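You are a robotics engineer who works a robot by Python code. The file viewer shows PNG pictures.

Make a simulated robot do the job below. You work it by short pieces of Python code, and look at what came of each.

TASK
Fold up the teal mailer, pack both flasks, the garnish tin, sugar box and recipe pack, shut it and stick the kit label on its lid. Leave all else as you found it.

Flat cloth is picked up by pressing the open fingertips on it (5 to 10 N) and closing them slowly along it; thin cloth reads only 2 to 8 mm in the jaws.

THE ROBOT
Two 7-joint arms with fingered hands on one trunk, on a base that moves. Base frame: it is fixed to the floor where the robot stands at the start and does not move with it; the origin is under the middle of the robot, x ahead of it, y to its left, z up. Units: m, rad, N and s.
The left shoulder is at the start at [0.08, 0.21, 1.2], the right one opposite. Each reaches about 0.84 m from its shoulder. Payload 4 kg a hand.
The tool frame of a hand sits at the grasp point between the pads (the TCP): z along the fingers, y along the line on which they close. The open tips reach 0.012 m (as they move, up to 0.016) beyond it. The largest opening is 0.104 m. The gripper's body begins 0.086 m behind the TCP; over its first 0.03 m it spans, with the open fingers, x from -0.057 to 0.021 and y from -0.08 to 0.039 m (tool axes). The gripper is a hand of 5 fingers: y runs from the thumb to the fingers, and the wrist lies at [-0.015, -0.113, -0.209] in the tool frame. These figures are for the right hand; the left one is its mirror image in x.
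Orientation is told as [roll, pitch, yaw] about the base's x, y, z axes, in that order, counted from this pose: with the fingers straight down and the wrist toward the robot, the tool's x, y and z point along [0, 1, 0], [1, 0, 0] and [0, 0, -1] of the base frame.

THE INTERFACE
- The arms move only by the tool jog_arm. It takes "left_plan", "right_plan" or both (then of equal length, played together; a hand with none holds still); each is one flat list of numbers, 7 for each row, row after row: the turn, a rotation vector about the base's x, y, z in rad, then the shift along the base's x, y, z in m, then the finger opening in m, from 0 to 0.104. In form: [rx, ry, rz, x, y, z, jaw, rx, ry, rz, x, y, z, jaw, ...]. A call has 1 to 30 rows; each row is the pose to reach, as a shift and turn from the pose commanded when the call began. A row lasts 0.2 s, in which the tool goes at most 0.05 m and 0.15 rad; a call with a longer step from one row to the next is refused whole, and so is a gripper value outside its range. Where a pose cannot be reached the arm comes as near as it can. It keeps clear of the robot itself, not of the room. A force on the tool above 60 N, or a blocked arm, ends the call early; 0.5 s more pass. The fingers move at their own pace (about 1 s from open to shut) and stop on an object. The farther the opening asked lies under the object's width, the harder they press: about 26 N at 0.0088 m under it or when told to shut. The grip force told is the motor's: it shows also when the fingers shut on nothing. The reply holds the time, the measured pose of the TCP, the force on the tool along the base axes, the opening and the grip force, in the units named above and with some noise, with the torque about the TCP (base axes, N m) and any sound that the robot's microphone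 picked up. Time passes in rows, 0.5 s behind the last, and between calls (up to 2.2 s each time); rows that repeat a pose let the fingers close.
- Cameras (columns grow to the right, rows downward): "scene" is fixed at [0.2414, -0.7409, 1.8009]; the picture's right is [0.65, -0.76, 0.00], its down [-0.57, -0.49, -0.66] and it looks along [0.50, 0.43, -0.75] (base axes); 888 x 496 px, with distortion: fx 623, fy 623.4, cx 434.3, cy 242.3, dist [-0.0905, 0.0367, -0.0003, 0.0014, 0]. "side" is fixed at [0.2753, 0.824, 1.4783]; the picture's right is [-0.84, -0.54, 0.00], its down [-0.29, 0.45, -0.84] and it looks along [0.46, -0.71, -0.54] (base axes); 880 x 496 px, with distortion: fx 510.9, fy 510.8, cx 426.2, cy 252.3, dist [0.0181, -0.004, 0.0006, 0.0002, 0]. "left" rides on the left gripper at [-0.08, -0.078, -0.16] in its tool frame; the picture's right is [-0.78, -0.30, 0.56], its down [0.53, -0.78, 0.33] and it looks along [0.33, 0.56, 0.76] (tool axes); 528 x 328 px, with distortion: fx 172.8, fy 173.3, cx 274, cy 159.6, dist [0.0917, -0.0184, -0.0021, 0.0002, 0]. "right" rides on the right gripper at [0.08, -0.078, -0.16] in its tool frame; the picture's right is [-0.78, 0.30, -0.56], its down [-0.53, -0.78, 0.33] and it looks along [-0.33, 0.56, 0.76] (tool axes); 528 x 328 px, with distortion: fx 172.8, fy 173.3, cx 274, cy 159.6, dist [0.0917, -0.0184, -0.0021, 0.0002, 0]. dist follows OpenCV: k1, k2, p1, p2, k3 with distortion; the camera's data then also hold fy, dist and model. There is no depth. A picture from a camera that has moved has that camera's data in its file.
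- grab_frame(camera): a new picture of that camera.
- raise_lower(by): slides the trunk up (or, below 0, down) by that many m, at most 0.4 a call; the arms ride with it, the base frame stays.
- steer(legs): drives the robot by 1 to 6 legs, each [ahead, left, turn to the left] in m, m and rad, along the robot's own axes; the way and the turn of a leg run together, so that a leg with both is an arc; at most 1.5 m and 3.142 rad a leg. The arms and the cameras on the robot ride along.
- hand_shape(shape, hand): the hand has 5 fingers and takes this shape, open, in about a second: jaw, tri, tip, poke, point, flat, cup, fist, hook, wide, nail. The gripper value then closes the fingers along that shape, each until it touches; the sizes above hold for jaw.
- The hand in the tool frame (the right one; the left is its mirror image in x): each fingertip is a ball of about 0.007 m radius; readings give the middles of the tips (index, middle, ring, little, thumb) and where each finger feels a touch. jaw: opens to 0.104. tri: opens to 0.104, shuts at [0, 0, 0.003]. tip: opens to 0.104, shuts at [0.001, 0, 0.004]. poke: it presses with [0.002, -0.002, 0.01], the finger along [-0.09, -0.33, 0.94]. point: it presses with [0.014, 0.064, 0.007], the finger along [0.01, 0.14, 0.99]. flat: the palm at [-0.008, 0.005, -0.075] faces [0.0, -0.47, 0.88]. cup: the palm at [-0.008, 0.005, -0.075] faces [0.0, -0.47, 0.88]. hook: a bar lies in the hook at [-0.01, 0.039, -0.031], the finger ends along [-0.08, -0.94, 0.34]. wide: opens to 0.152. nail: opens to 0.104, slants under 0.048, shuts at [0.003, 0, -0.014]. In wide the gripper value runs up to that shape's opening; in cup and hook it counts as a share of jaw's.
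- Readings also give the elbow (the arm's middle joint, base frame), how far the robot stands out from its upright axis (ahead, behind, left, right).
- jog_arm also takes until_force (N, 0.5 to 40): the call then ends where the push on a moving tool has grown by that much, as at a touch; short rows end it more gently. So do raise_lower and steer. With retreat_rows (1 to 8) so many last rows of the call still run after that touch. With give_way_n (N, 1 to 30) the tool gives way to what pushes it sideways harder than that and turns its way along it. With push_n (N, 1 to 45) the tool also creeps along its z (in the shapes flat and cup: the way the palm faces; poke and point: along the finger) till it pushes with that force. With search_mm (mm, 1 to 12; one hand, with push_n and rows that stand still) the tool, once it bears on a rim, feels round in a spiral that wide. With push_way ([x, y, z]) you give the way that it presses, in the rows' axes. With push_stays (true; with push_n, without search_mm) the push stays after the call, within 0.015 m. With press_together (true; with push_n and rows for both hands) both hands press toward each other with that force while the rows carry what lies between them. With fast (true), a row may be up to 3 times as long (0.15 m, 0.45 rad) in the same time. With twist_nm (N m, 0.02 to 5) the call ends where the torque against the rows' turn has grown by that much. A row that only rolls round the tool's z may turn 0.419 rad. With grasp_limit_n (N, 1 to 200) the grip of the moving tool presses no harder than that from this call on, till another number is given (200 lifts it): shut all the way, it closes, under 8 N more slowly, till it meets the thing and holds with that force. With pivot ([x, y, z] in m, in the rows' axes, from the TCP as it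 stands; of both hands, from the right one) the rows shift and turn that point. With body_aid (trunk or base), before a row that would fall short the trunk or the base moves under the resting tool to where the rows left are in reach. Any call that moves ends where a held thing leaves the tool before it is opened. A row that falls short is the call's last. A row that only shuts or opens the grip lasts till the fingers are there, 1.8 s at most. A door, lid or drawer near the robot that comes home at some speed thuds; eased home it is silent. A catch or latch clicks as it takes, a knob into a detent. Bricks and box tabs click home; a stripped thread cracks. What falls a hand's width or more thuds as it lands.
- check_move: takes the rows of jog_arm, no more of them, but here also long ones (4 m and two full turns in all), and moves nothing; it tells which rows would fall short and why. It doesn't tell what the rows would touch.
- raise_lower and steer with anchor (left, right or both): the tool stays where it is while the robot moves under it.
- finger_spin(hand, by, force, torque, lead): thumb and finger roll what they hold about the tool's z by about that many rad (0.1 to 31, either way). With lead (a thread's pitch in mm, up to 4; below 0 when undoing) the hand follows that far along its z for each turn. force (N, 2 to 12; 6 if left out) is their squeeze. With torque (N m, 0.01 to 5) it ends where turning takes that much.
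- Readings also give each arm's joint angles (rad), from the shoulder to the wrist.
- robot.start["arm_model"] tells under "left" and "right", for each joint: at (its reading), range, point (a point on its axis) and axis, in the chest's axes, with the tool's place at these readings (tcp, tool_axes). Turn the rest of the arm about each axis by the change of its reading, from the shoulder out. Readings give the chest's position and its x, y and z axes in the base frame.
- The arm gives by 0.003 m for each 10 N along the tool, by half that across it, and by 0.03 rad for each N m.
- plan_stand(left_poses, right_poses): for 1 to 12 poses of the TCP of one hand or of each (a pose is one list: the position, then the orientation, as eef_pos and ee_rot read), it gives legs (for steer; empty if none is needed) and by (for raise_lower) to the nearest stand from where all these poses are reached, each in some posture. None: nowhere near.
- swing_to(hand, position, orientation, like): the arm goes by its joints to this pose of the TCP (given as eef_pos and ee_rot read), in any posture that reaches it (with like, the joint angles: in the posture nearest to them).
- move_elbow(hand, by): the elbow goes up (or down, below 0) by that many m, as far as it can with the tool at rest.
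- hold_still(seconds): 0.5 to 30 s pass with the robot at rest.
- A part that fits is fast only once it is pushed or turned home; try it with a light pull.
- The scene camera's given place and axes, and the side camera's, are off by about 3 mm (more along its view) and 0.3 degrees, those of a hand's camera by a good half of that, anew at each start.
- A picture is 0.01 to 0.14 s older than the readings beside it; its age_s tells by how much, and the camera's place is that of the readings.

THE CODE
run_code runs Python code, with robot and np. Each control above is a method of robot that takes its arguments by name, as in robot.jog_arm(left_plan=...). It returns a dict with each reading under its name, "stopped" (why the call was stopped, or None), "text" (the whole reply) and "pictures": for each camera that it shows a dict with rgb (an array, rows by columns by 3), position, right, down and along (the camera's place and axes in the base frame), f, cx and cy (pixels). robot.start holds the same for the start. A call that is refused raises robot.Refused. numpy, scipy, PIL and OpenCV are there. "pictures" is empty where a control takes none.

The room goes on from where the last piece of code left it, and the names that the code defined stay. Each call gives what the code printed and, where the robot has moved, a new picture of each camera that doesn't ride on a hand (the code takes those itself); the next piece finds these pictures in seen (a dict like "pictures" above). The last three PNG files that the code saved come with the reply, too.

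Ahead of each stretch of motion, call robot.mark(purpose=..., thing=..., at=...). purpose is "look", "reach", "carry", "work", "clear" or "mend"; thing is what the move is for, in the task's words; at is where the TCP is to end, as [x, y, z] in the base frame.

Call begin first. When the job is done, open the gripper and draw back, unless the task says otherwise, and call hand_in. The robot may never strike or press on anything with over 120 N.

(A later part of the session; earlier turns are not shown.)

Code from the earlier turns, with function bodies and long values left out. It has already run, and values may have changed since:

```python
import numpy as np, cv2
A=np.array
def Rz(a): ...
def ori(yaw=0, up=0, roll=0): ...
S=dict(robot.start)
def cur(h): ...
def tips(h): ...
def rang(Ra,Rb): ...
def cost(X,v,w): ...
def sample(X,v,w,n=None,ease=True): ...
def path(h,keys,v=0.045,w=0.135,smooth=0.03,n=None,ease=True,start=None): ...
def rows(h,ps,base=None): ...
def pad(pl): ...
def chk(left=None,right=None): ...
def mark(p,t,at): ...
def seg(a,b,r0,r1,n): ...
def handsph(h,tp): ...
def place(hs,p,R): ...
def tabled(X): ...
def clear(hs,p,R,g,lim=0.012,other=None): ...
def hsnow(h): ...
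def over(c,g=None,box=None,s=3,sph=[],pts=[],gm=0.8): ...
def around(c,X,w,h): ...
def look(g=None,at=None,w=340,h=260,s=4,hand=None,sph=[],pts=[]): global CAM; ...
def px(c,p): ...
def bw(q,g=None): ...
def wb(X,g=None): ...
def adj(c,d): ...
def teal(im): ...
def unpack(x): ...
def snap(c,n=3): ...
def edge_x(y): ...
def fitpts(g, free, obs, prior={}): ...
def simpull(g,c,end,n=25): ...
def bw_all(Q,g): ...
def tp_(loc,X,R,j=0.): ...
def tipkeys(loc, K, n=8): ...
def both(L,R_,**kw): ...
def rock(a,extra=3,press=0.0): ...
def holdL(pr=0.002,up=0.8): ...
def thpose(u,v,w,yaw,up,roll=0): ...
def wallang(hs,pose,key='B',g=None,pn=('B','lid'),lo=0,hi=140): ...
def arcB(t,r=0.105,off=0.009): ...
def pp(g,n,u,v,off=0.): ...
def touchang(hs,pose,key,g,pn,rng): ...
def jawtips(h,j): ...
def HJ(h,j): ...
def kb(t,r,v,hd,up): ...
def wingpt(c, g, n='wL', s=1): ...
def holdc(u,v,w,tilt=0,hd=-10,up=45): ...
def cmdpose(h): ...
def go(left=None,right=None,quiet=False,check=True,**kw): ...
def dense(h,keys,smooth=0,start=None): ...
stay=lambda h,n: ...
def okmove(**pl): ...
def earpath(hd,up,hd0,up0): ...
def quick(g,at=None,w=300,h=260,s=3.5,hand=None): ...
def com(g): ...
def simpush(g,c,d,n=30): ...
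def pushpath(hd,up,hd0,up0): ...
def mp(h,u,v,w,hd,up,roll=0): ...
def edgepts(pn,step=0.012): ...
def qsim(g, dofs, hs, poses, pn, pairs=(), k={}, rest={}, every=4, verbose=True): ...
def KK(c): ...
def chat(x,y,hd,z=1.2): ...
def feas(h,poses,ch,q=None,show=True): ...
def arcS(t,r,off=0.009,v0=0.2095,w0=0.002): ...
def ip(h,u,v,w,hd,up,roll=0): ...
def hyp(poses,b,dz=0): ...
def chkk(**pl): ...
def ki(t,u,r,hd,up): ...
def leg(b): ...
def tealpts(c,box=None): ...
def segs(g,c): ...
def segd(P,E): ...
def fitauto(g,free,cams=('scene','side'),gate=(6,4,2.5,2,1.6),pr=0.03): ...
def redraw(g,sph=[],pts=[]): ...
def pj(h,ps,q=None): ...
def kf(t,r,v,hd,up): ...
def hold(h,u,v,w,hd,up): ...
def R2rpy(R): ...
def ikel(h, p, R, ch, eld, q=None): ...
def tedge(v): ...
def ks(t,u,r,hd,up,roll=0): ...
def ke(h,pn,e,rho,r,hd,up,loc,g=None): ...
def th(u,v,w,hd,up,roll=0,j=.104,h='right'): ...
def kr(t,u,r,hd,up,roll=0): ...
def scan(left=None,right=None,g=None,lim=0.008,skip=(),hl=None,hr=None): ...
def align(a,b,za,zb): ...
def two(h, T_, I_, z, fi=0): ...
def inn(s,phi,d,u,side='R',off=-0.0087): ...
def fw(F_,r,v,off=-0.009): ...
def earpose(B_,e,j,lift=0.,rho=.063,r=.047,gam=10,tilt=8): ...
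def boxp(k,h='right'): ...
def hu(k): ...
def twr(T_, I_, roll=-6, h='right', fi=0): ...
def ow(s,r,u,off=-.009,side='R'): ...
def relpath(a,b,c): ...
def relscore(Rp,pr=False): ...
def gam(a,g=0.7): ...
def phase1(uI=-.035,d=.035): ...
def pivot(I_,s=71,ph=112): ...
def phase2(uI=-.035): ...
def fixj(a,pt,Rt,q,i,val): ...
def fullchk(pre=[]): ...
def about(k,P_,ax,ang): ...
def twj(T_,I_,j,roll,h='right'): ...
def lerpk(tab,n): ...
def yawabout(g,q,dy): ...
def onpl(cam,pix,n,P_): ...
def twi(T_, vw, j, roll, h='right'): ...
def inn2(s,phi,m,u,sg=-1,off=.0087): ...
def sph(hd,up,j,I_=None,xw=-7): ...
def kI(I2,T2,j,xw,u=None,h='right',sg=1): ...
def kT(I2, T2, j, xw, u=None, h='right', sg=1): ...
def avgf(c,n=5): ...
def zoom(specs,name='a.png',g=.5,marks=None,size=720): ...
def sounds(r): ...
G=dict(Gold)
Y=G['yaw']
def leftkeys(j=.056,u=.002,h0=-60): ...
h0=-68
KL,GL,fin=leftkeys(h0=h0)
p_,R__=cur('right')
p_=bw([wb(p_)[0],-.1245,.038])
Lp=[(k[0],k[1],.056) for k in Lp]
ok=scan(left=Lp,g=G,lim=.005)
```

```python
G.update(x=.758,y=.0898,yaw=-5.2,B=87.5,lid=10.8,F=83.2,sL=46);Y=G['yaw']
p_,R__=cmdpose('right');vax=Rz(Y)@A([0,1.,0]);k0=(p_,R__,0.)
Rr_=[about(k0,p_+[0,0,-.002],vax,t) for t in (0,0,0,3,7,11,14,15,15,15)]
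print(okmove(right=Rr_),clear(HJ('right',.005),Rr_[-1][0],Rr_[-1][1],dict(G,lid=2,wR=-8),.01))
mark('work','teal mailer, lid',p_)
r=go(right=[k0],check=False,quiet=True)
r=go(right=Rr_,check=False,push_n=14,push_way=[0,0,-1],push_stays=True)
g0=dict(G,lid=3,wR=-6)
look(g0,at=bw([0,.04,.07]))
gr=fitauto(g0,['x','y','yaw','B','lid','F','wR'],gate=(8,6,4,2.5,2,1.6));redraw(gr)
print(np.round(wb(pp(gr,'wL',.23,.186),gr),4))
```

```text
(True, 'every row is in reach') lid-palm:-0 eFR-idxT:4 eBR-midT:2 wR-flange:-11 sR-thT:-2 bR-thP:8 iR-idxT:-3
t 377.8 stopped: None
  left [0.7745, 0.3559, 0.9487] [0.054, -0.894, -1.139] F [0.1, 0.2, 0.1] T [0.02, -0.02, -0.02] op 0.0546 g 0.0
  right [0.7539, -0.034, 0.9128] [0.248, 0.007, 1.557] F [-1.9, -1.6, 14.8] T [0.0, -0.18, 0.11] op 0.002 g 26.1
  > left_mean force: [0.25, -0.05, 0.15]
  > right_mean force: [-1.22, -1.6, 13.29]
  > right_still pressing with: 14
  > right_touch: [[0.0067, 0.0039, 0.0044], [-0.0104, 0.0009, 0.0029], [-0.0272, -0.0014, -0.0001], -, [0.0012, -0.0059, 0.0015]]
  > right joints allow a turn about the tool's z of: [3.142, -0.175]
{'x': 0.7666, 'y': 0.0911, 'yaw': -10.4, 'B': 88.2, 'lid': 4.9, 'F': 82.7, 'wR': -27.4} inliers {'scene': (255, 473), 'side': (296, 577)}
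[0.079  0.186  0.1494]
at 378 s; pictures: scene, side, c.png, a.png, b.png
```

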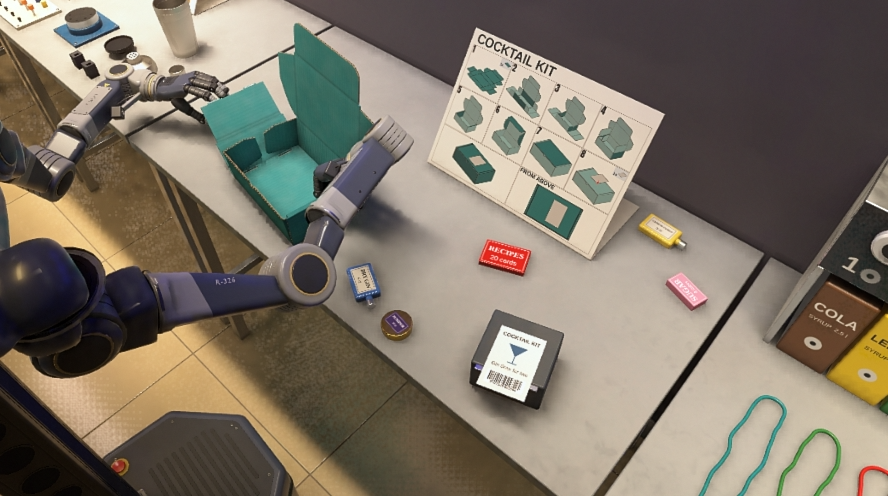

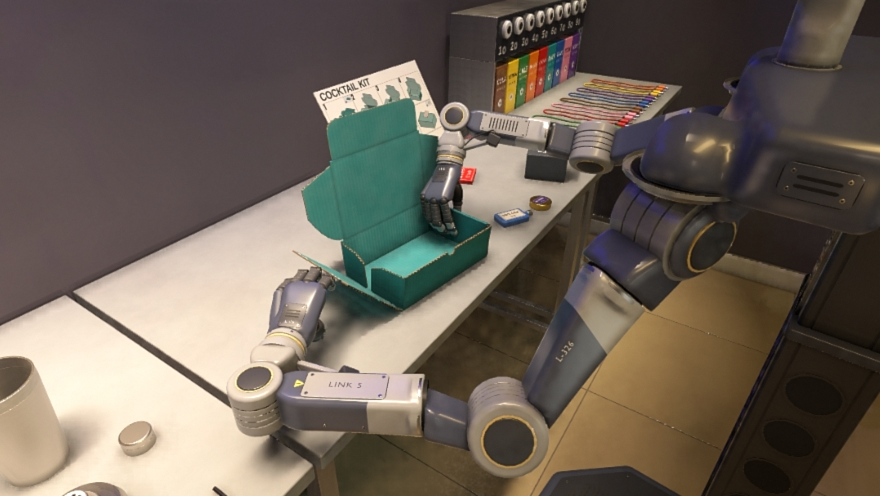

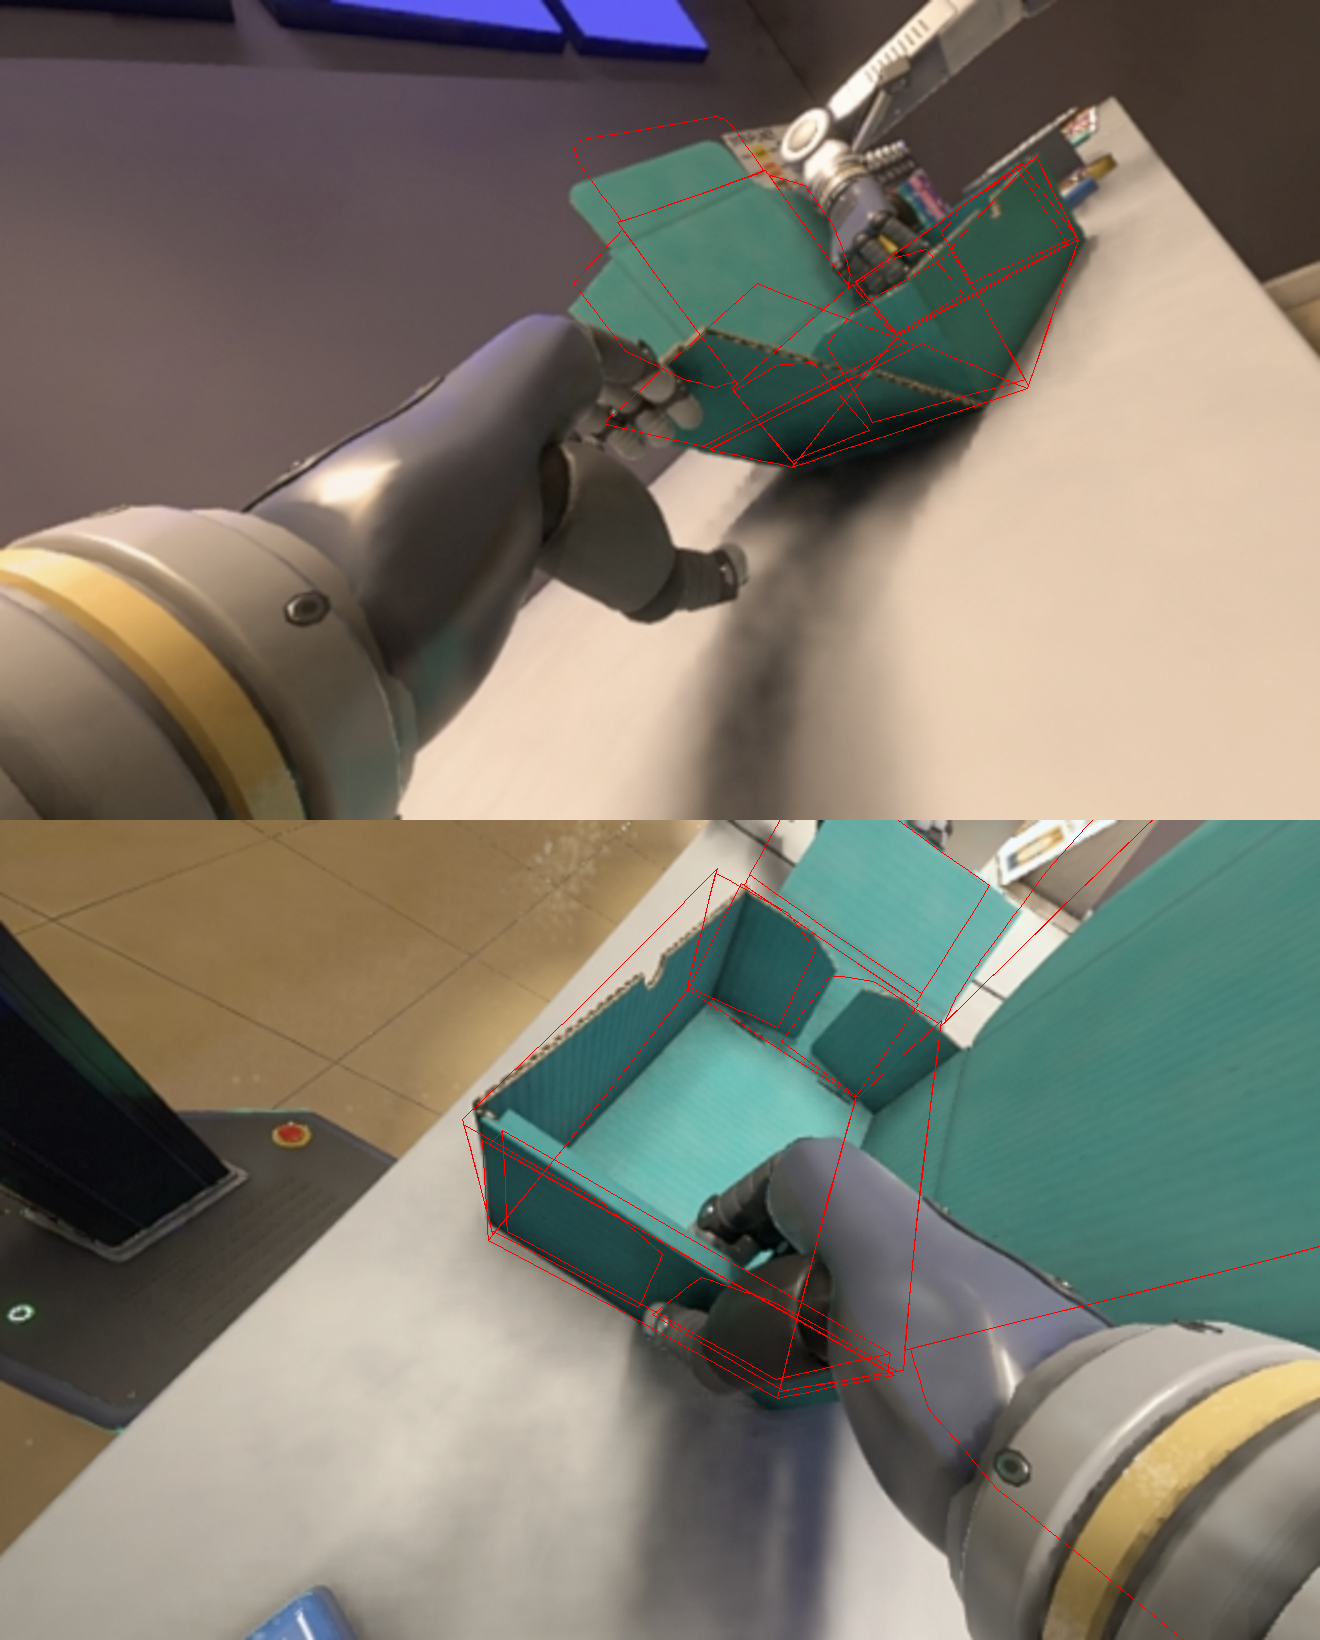

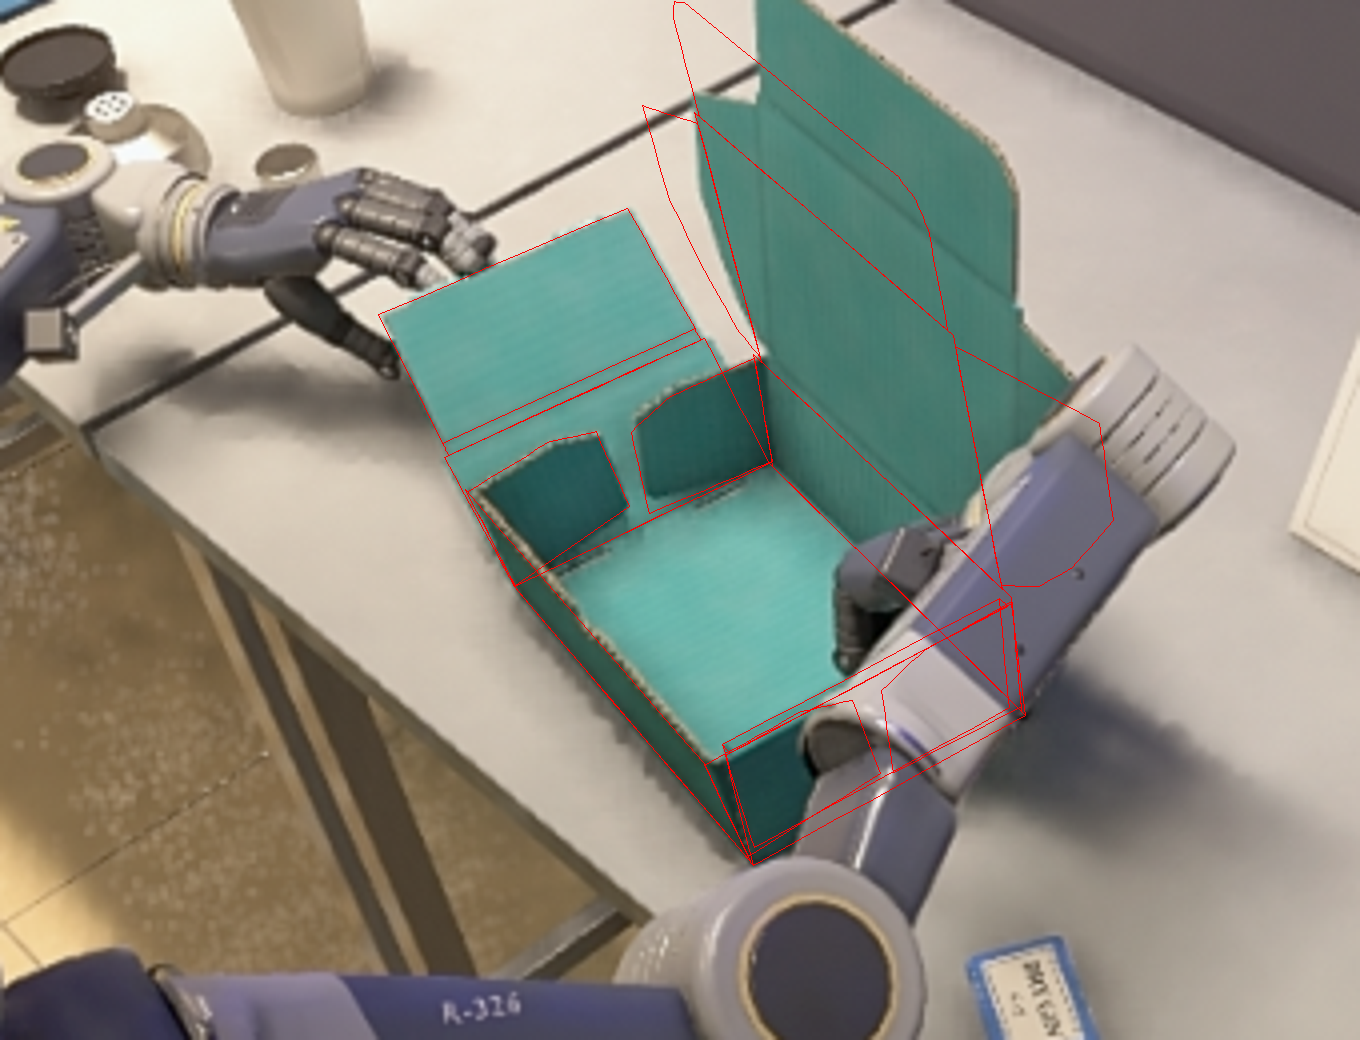

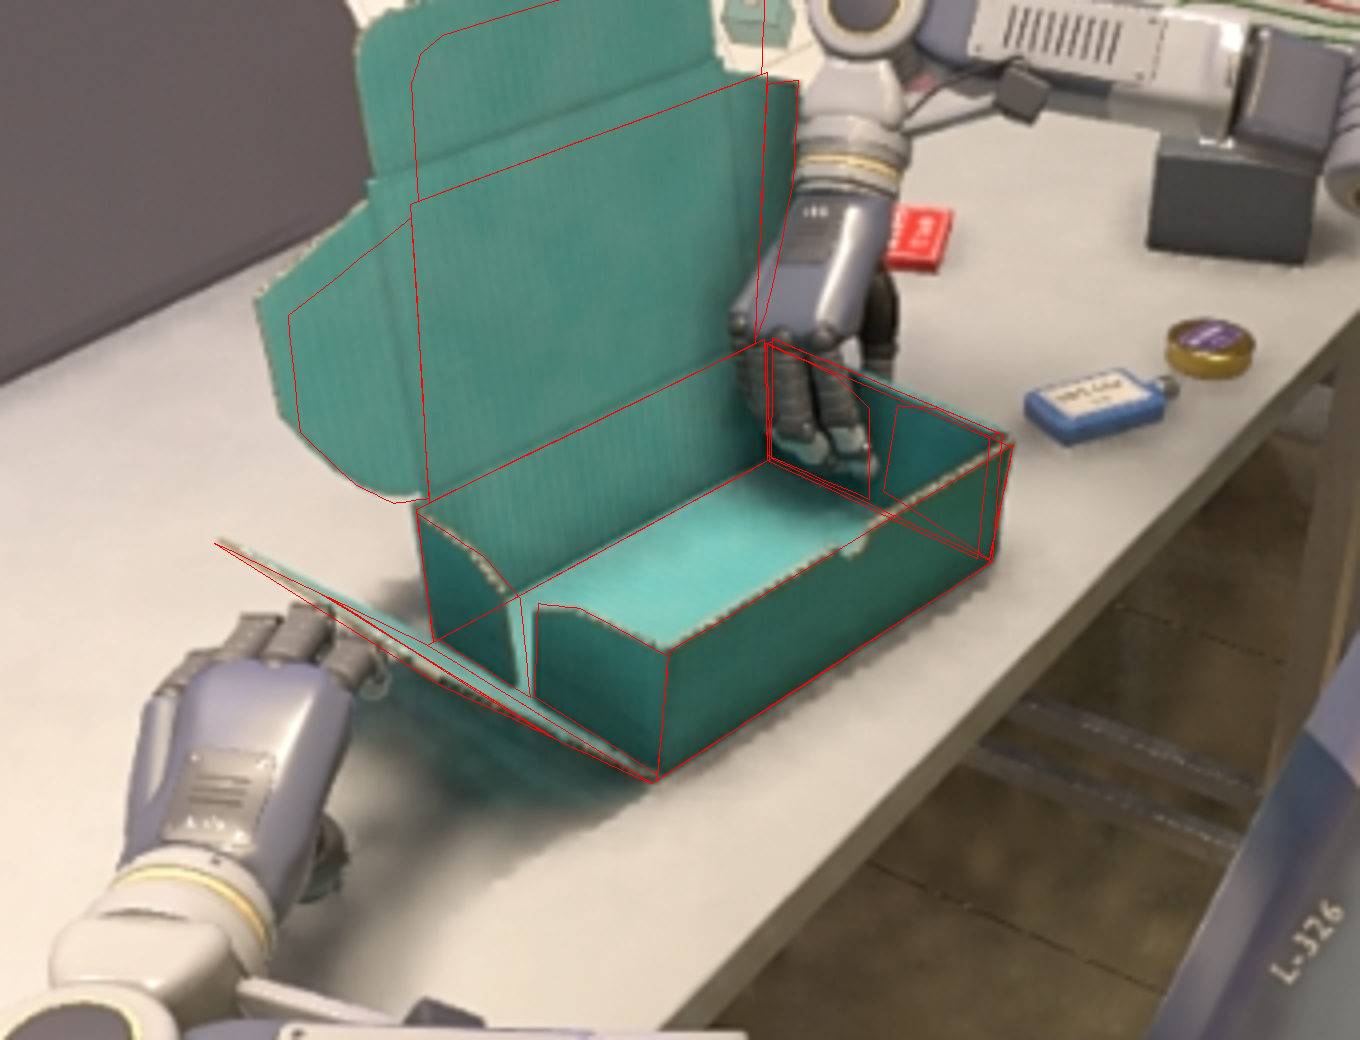

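```python
g0=dict(gr,B=84,lid=-3,wR=-3,sL=46)
gr=fitauto(g0,['x','y','yaw','B','lid','F','sL'],gate=(8,6,4,2.5,2,1.6));look(gr,at=bw([0,.04,.07],gr))
G=dict(gr);G['x']+=.0005;Y=G['yaw']
print(np.round([wb(t) for t in tips('left')],3))
KL,GL,fin=leftkeys(h0=-63)
Lq=path('left',KL[1:],v=.014,w=.085,smooth=.003);Lq=[(k[0],k[1],.056) for k in Lq];print(len(Lq),chkk(left=Lq+path('left',[fin],start=KL[-1],n=3))[:300])
```

```text
{'x': 0.7662, 'y': 0.089, 'yaw': -10.4, 'B': 83.5, 'lid': 0.1, 'F': 83.5, 'sL': 45.2} inliers {'scene': (388, 473), 'side': (420, 577)}
[[-0.031  0.239  0.092]
 [-0.016  0.251  0.092]
 [-0.007  0.263  0.096]
 [ 0.001  0.278  0.105]
 [-0.052  0.28   0.039]]
23 every row is in reach
at 378 s; pictures: scene, side, a.png, b.png, c.png
```

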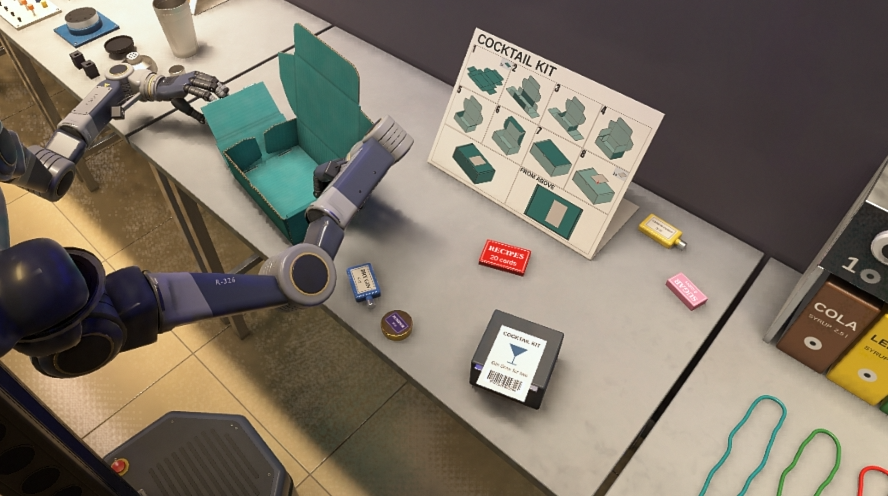

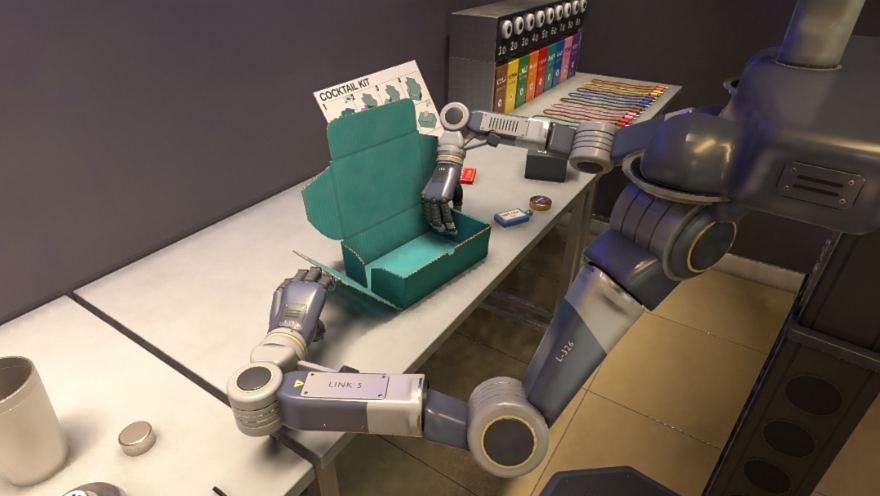

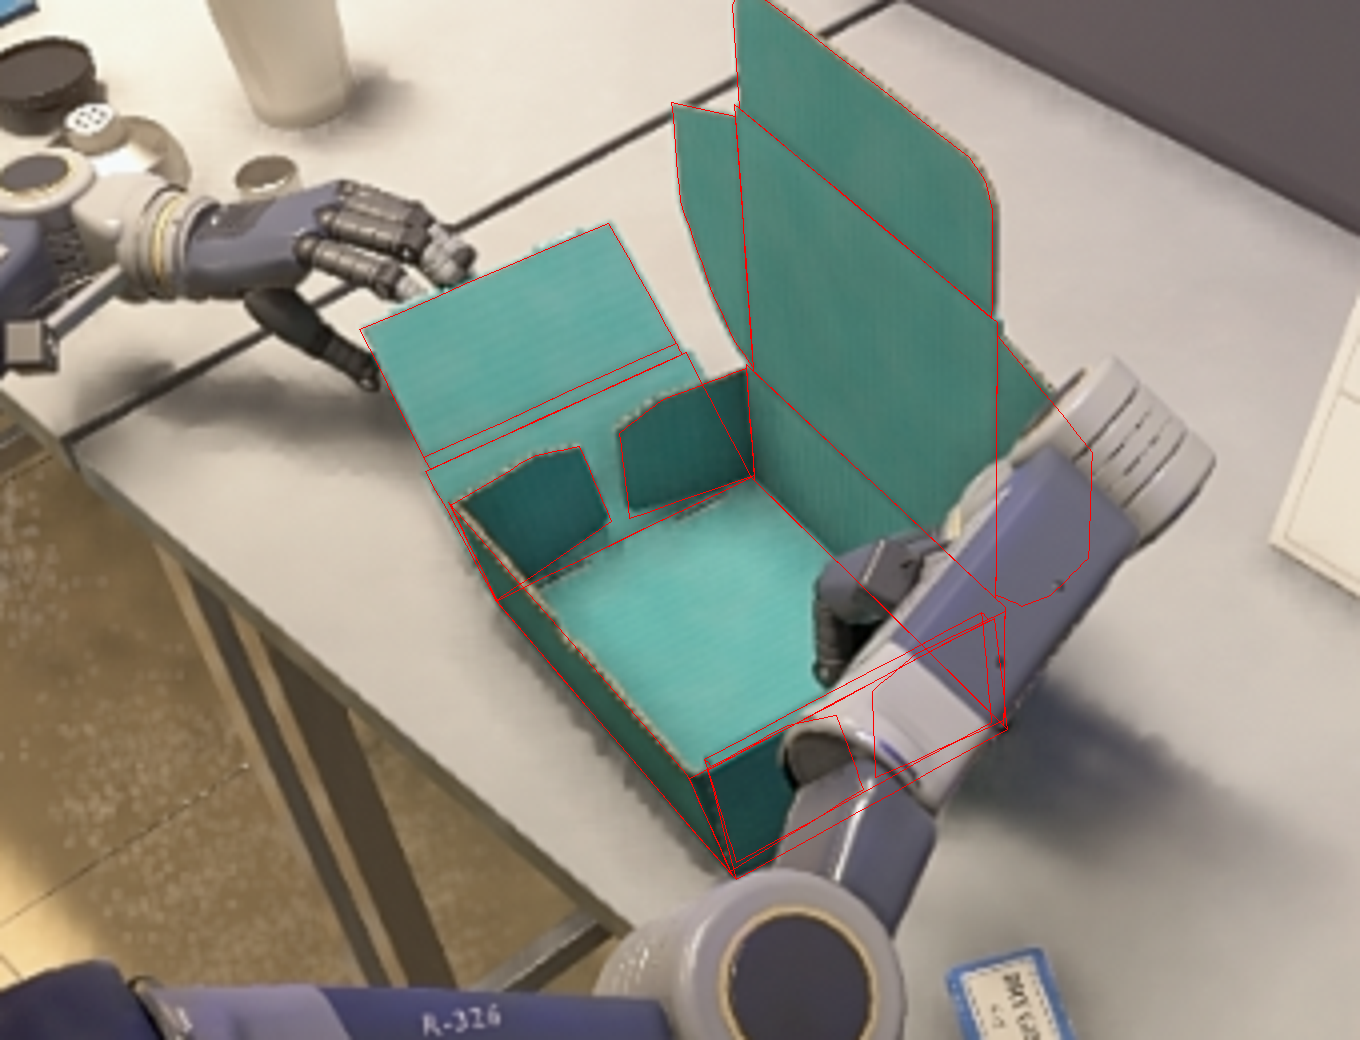

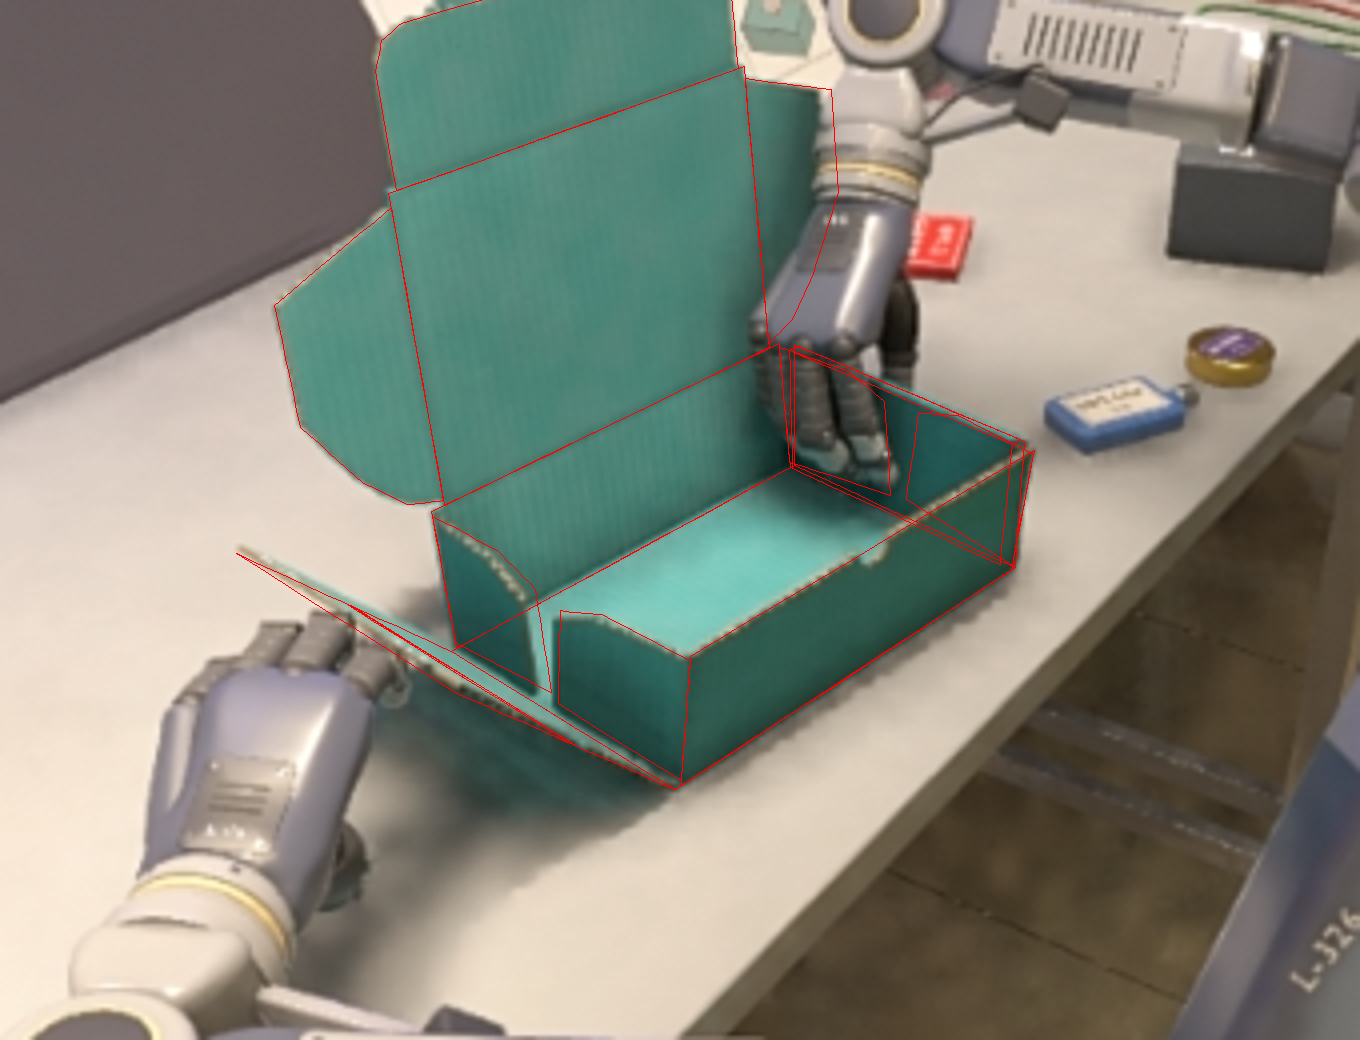

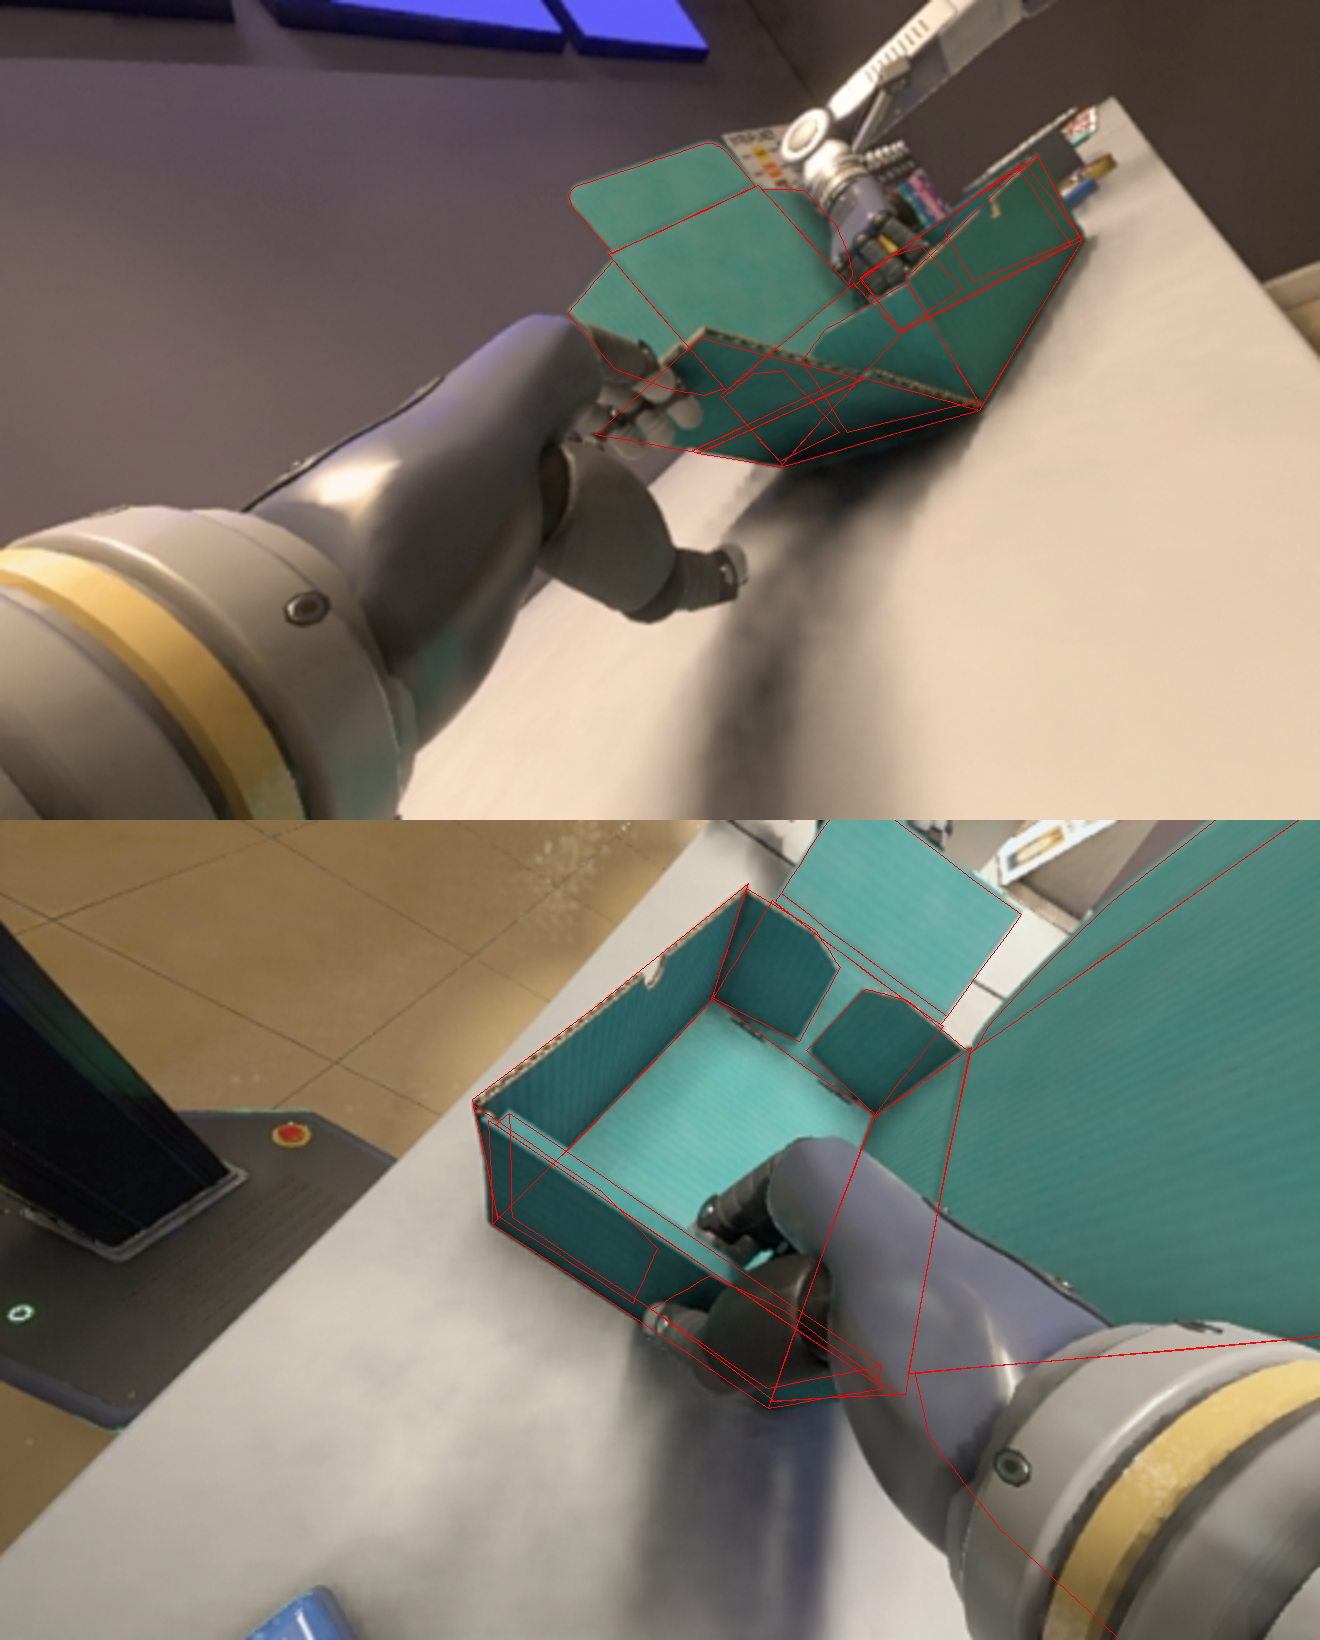

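```python
Lq0=[(k[0],k[1],.056) for k in path('left',[KL[0]],v=.02,w=.08,ease=False)]
Lq=[(k[0],k[1],.056) for k in path('left',KL[1:11],start=KL[0],v=.014,w=.085,smooth=.003)]
mark('work','teal mailer, left side wall and inner panel',fin[0])
r=go(left=Lq0+Lq+[Lq[-1]])
g0=dict(G,sL=90,iL=82,eBL=90,eFL=90)
look(g0,at=bw([0,.04,.07]),w=280,h=220,s=5)
gr=fitauto(g0,['x','y','yaw','B','lid','F'],gate=(8,6,4,2.5,2,1.6))
print(np.round([wb(t,gr) for t in tips('left')],3))
```

```text
t 382.5 stopped: None
  left [0.7923, 0.1945, 0.9634] [0.045, -0.608, -1.691] F [1.2, 1.4, 3.3] T [-0.02, 0.0, 0.0] op 0.0561 g 0.0
  right [0.7536, -0.0339, 0.9128] [0.249, 0.01, 1.555] F [-3.4, -1.6, 14.7] T [-0.02, -0.17, -0.04] op 0.0015 g 25.6
  > left_touch: [-, [0.0072, 0.0335, 0.0128], -, -, [-0.0004, -0.0309, 0.0069]]
  > right_still pressing with: 14
  > right_touch: [[0.0055, 0.0035, 0.0032], [-0.0093, 0.0019, 0.004], [-0.0268, -0.0013, 0.0009], -, [-0.0002, -0.006, 0.0012]]
  > left joints allow a turn about the tool's z of: [0.524, -1.222]
{'x': 0.7658, 'y': 0.0884, 'yaw': -10.1, 'B': 82.1, 'lid': 1.8, 'F': 82.7} inliers {'scene': (358, 522), 'side': (338, 551)}
[[0.003 0.077 0.098]
 [0.02  0.079 0.099]
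 [0.036 0.083 0.103]
 [0.05  0.089 0.114]
 [0.006 0.138 0.058]]
at 382 s; pictures: scene, side, a.png, b.png, c.png
```

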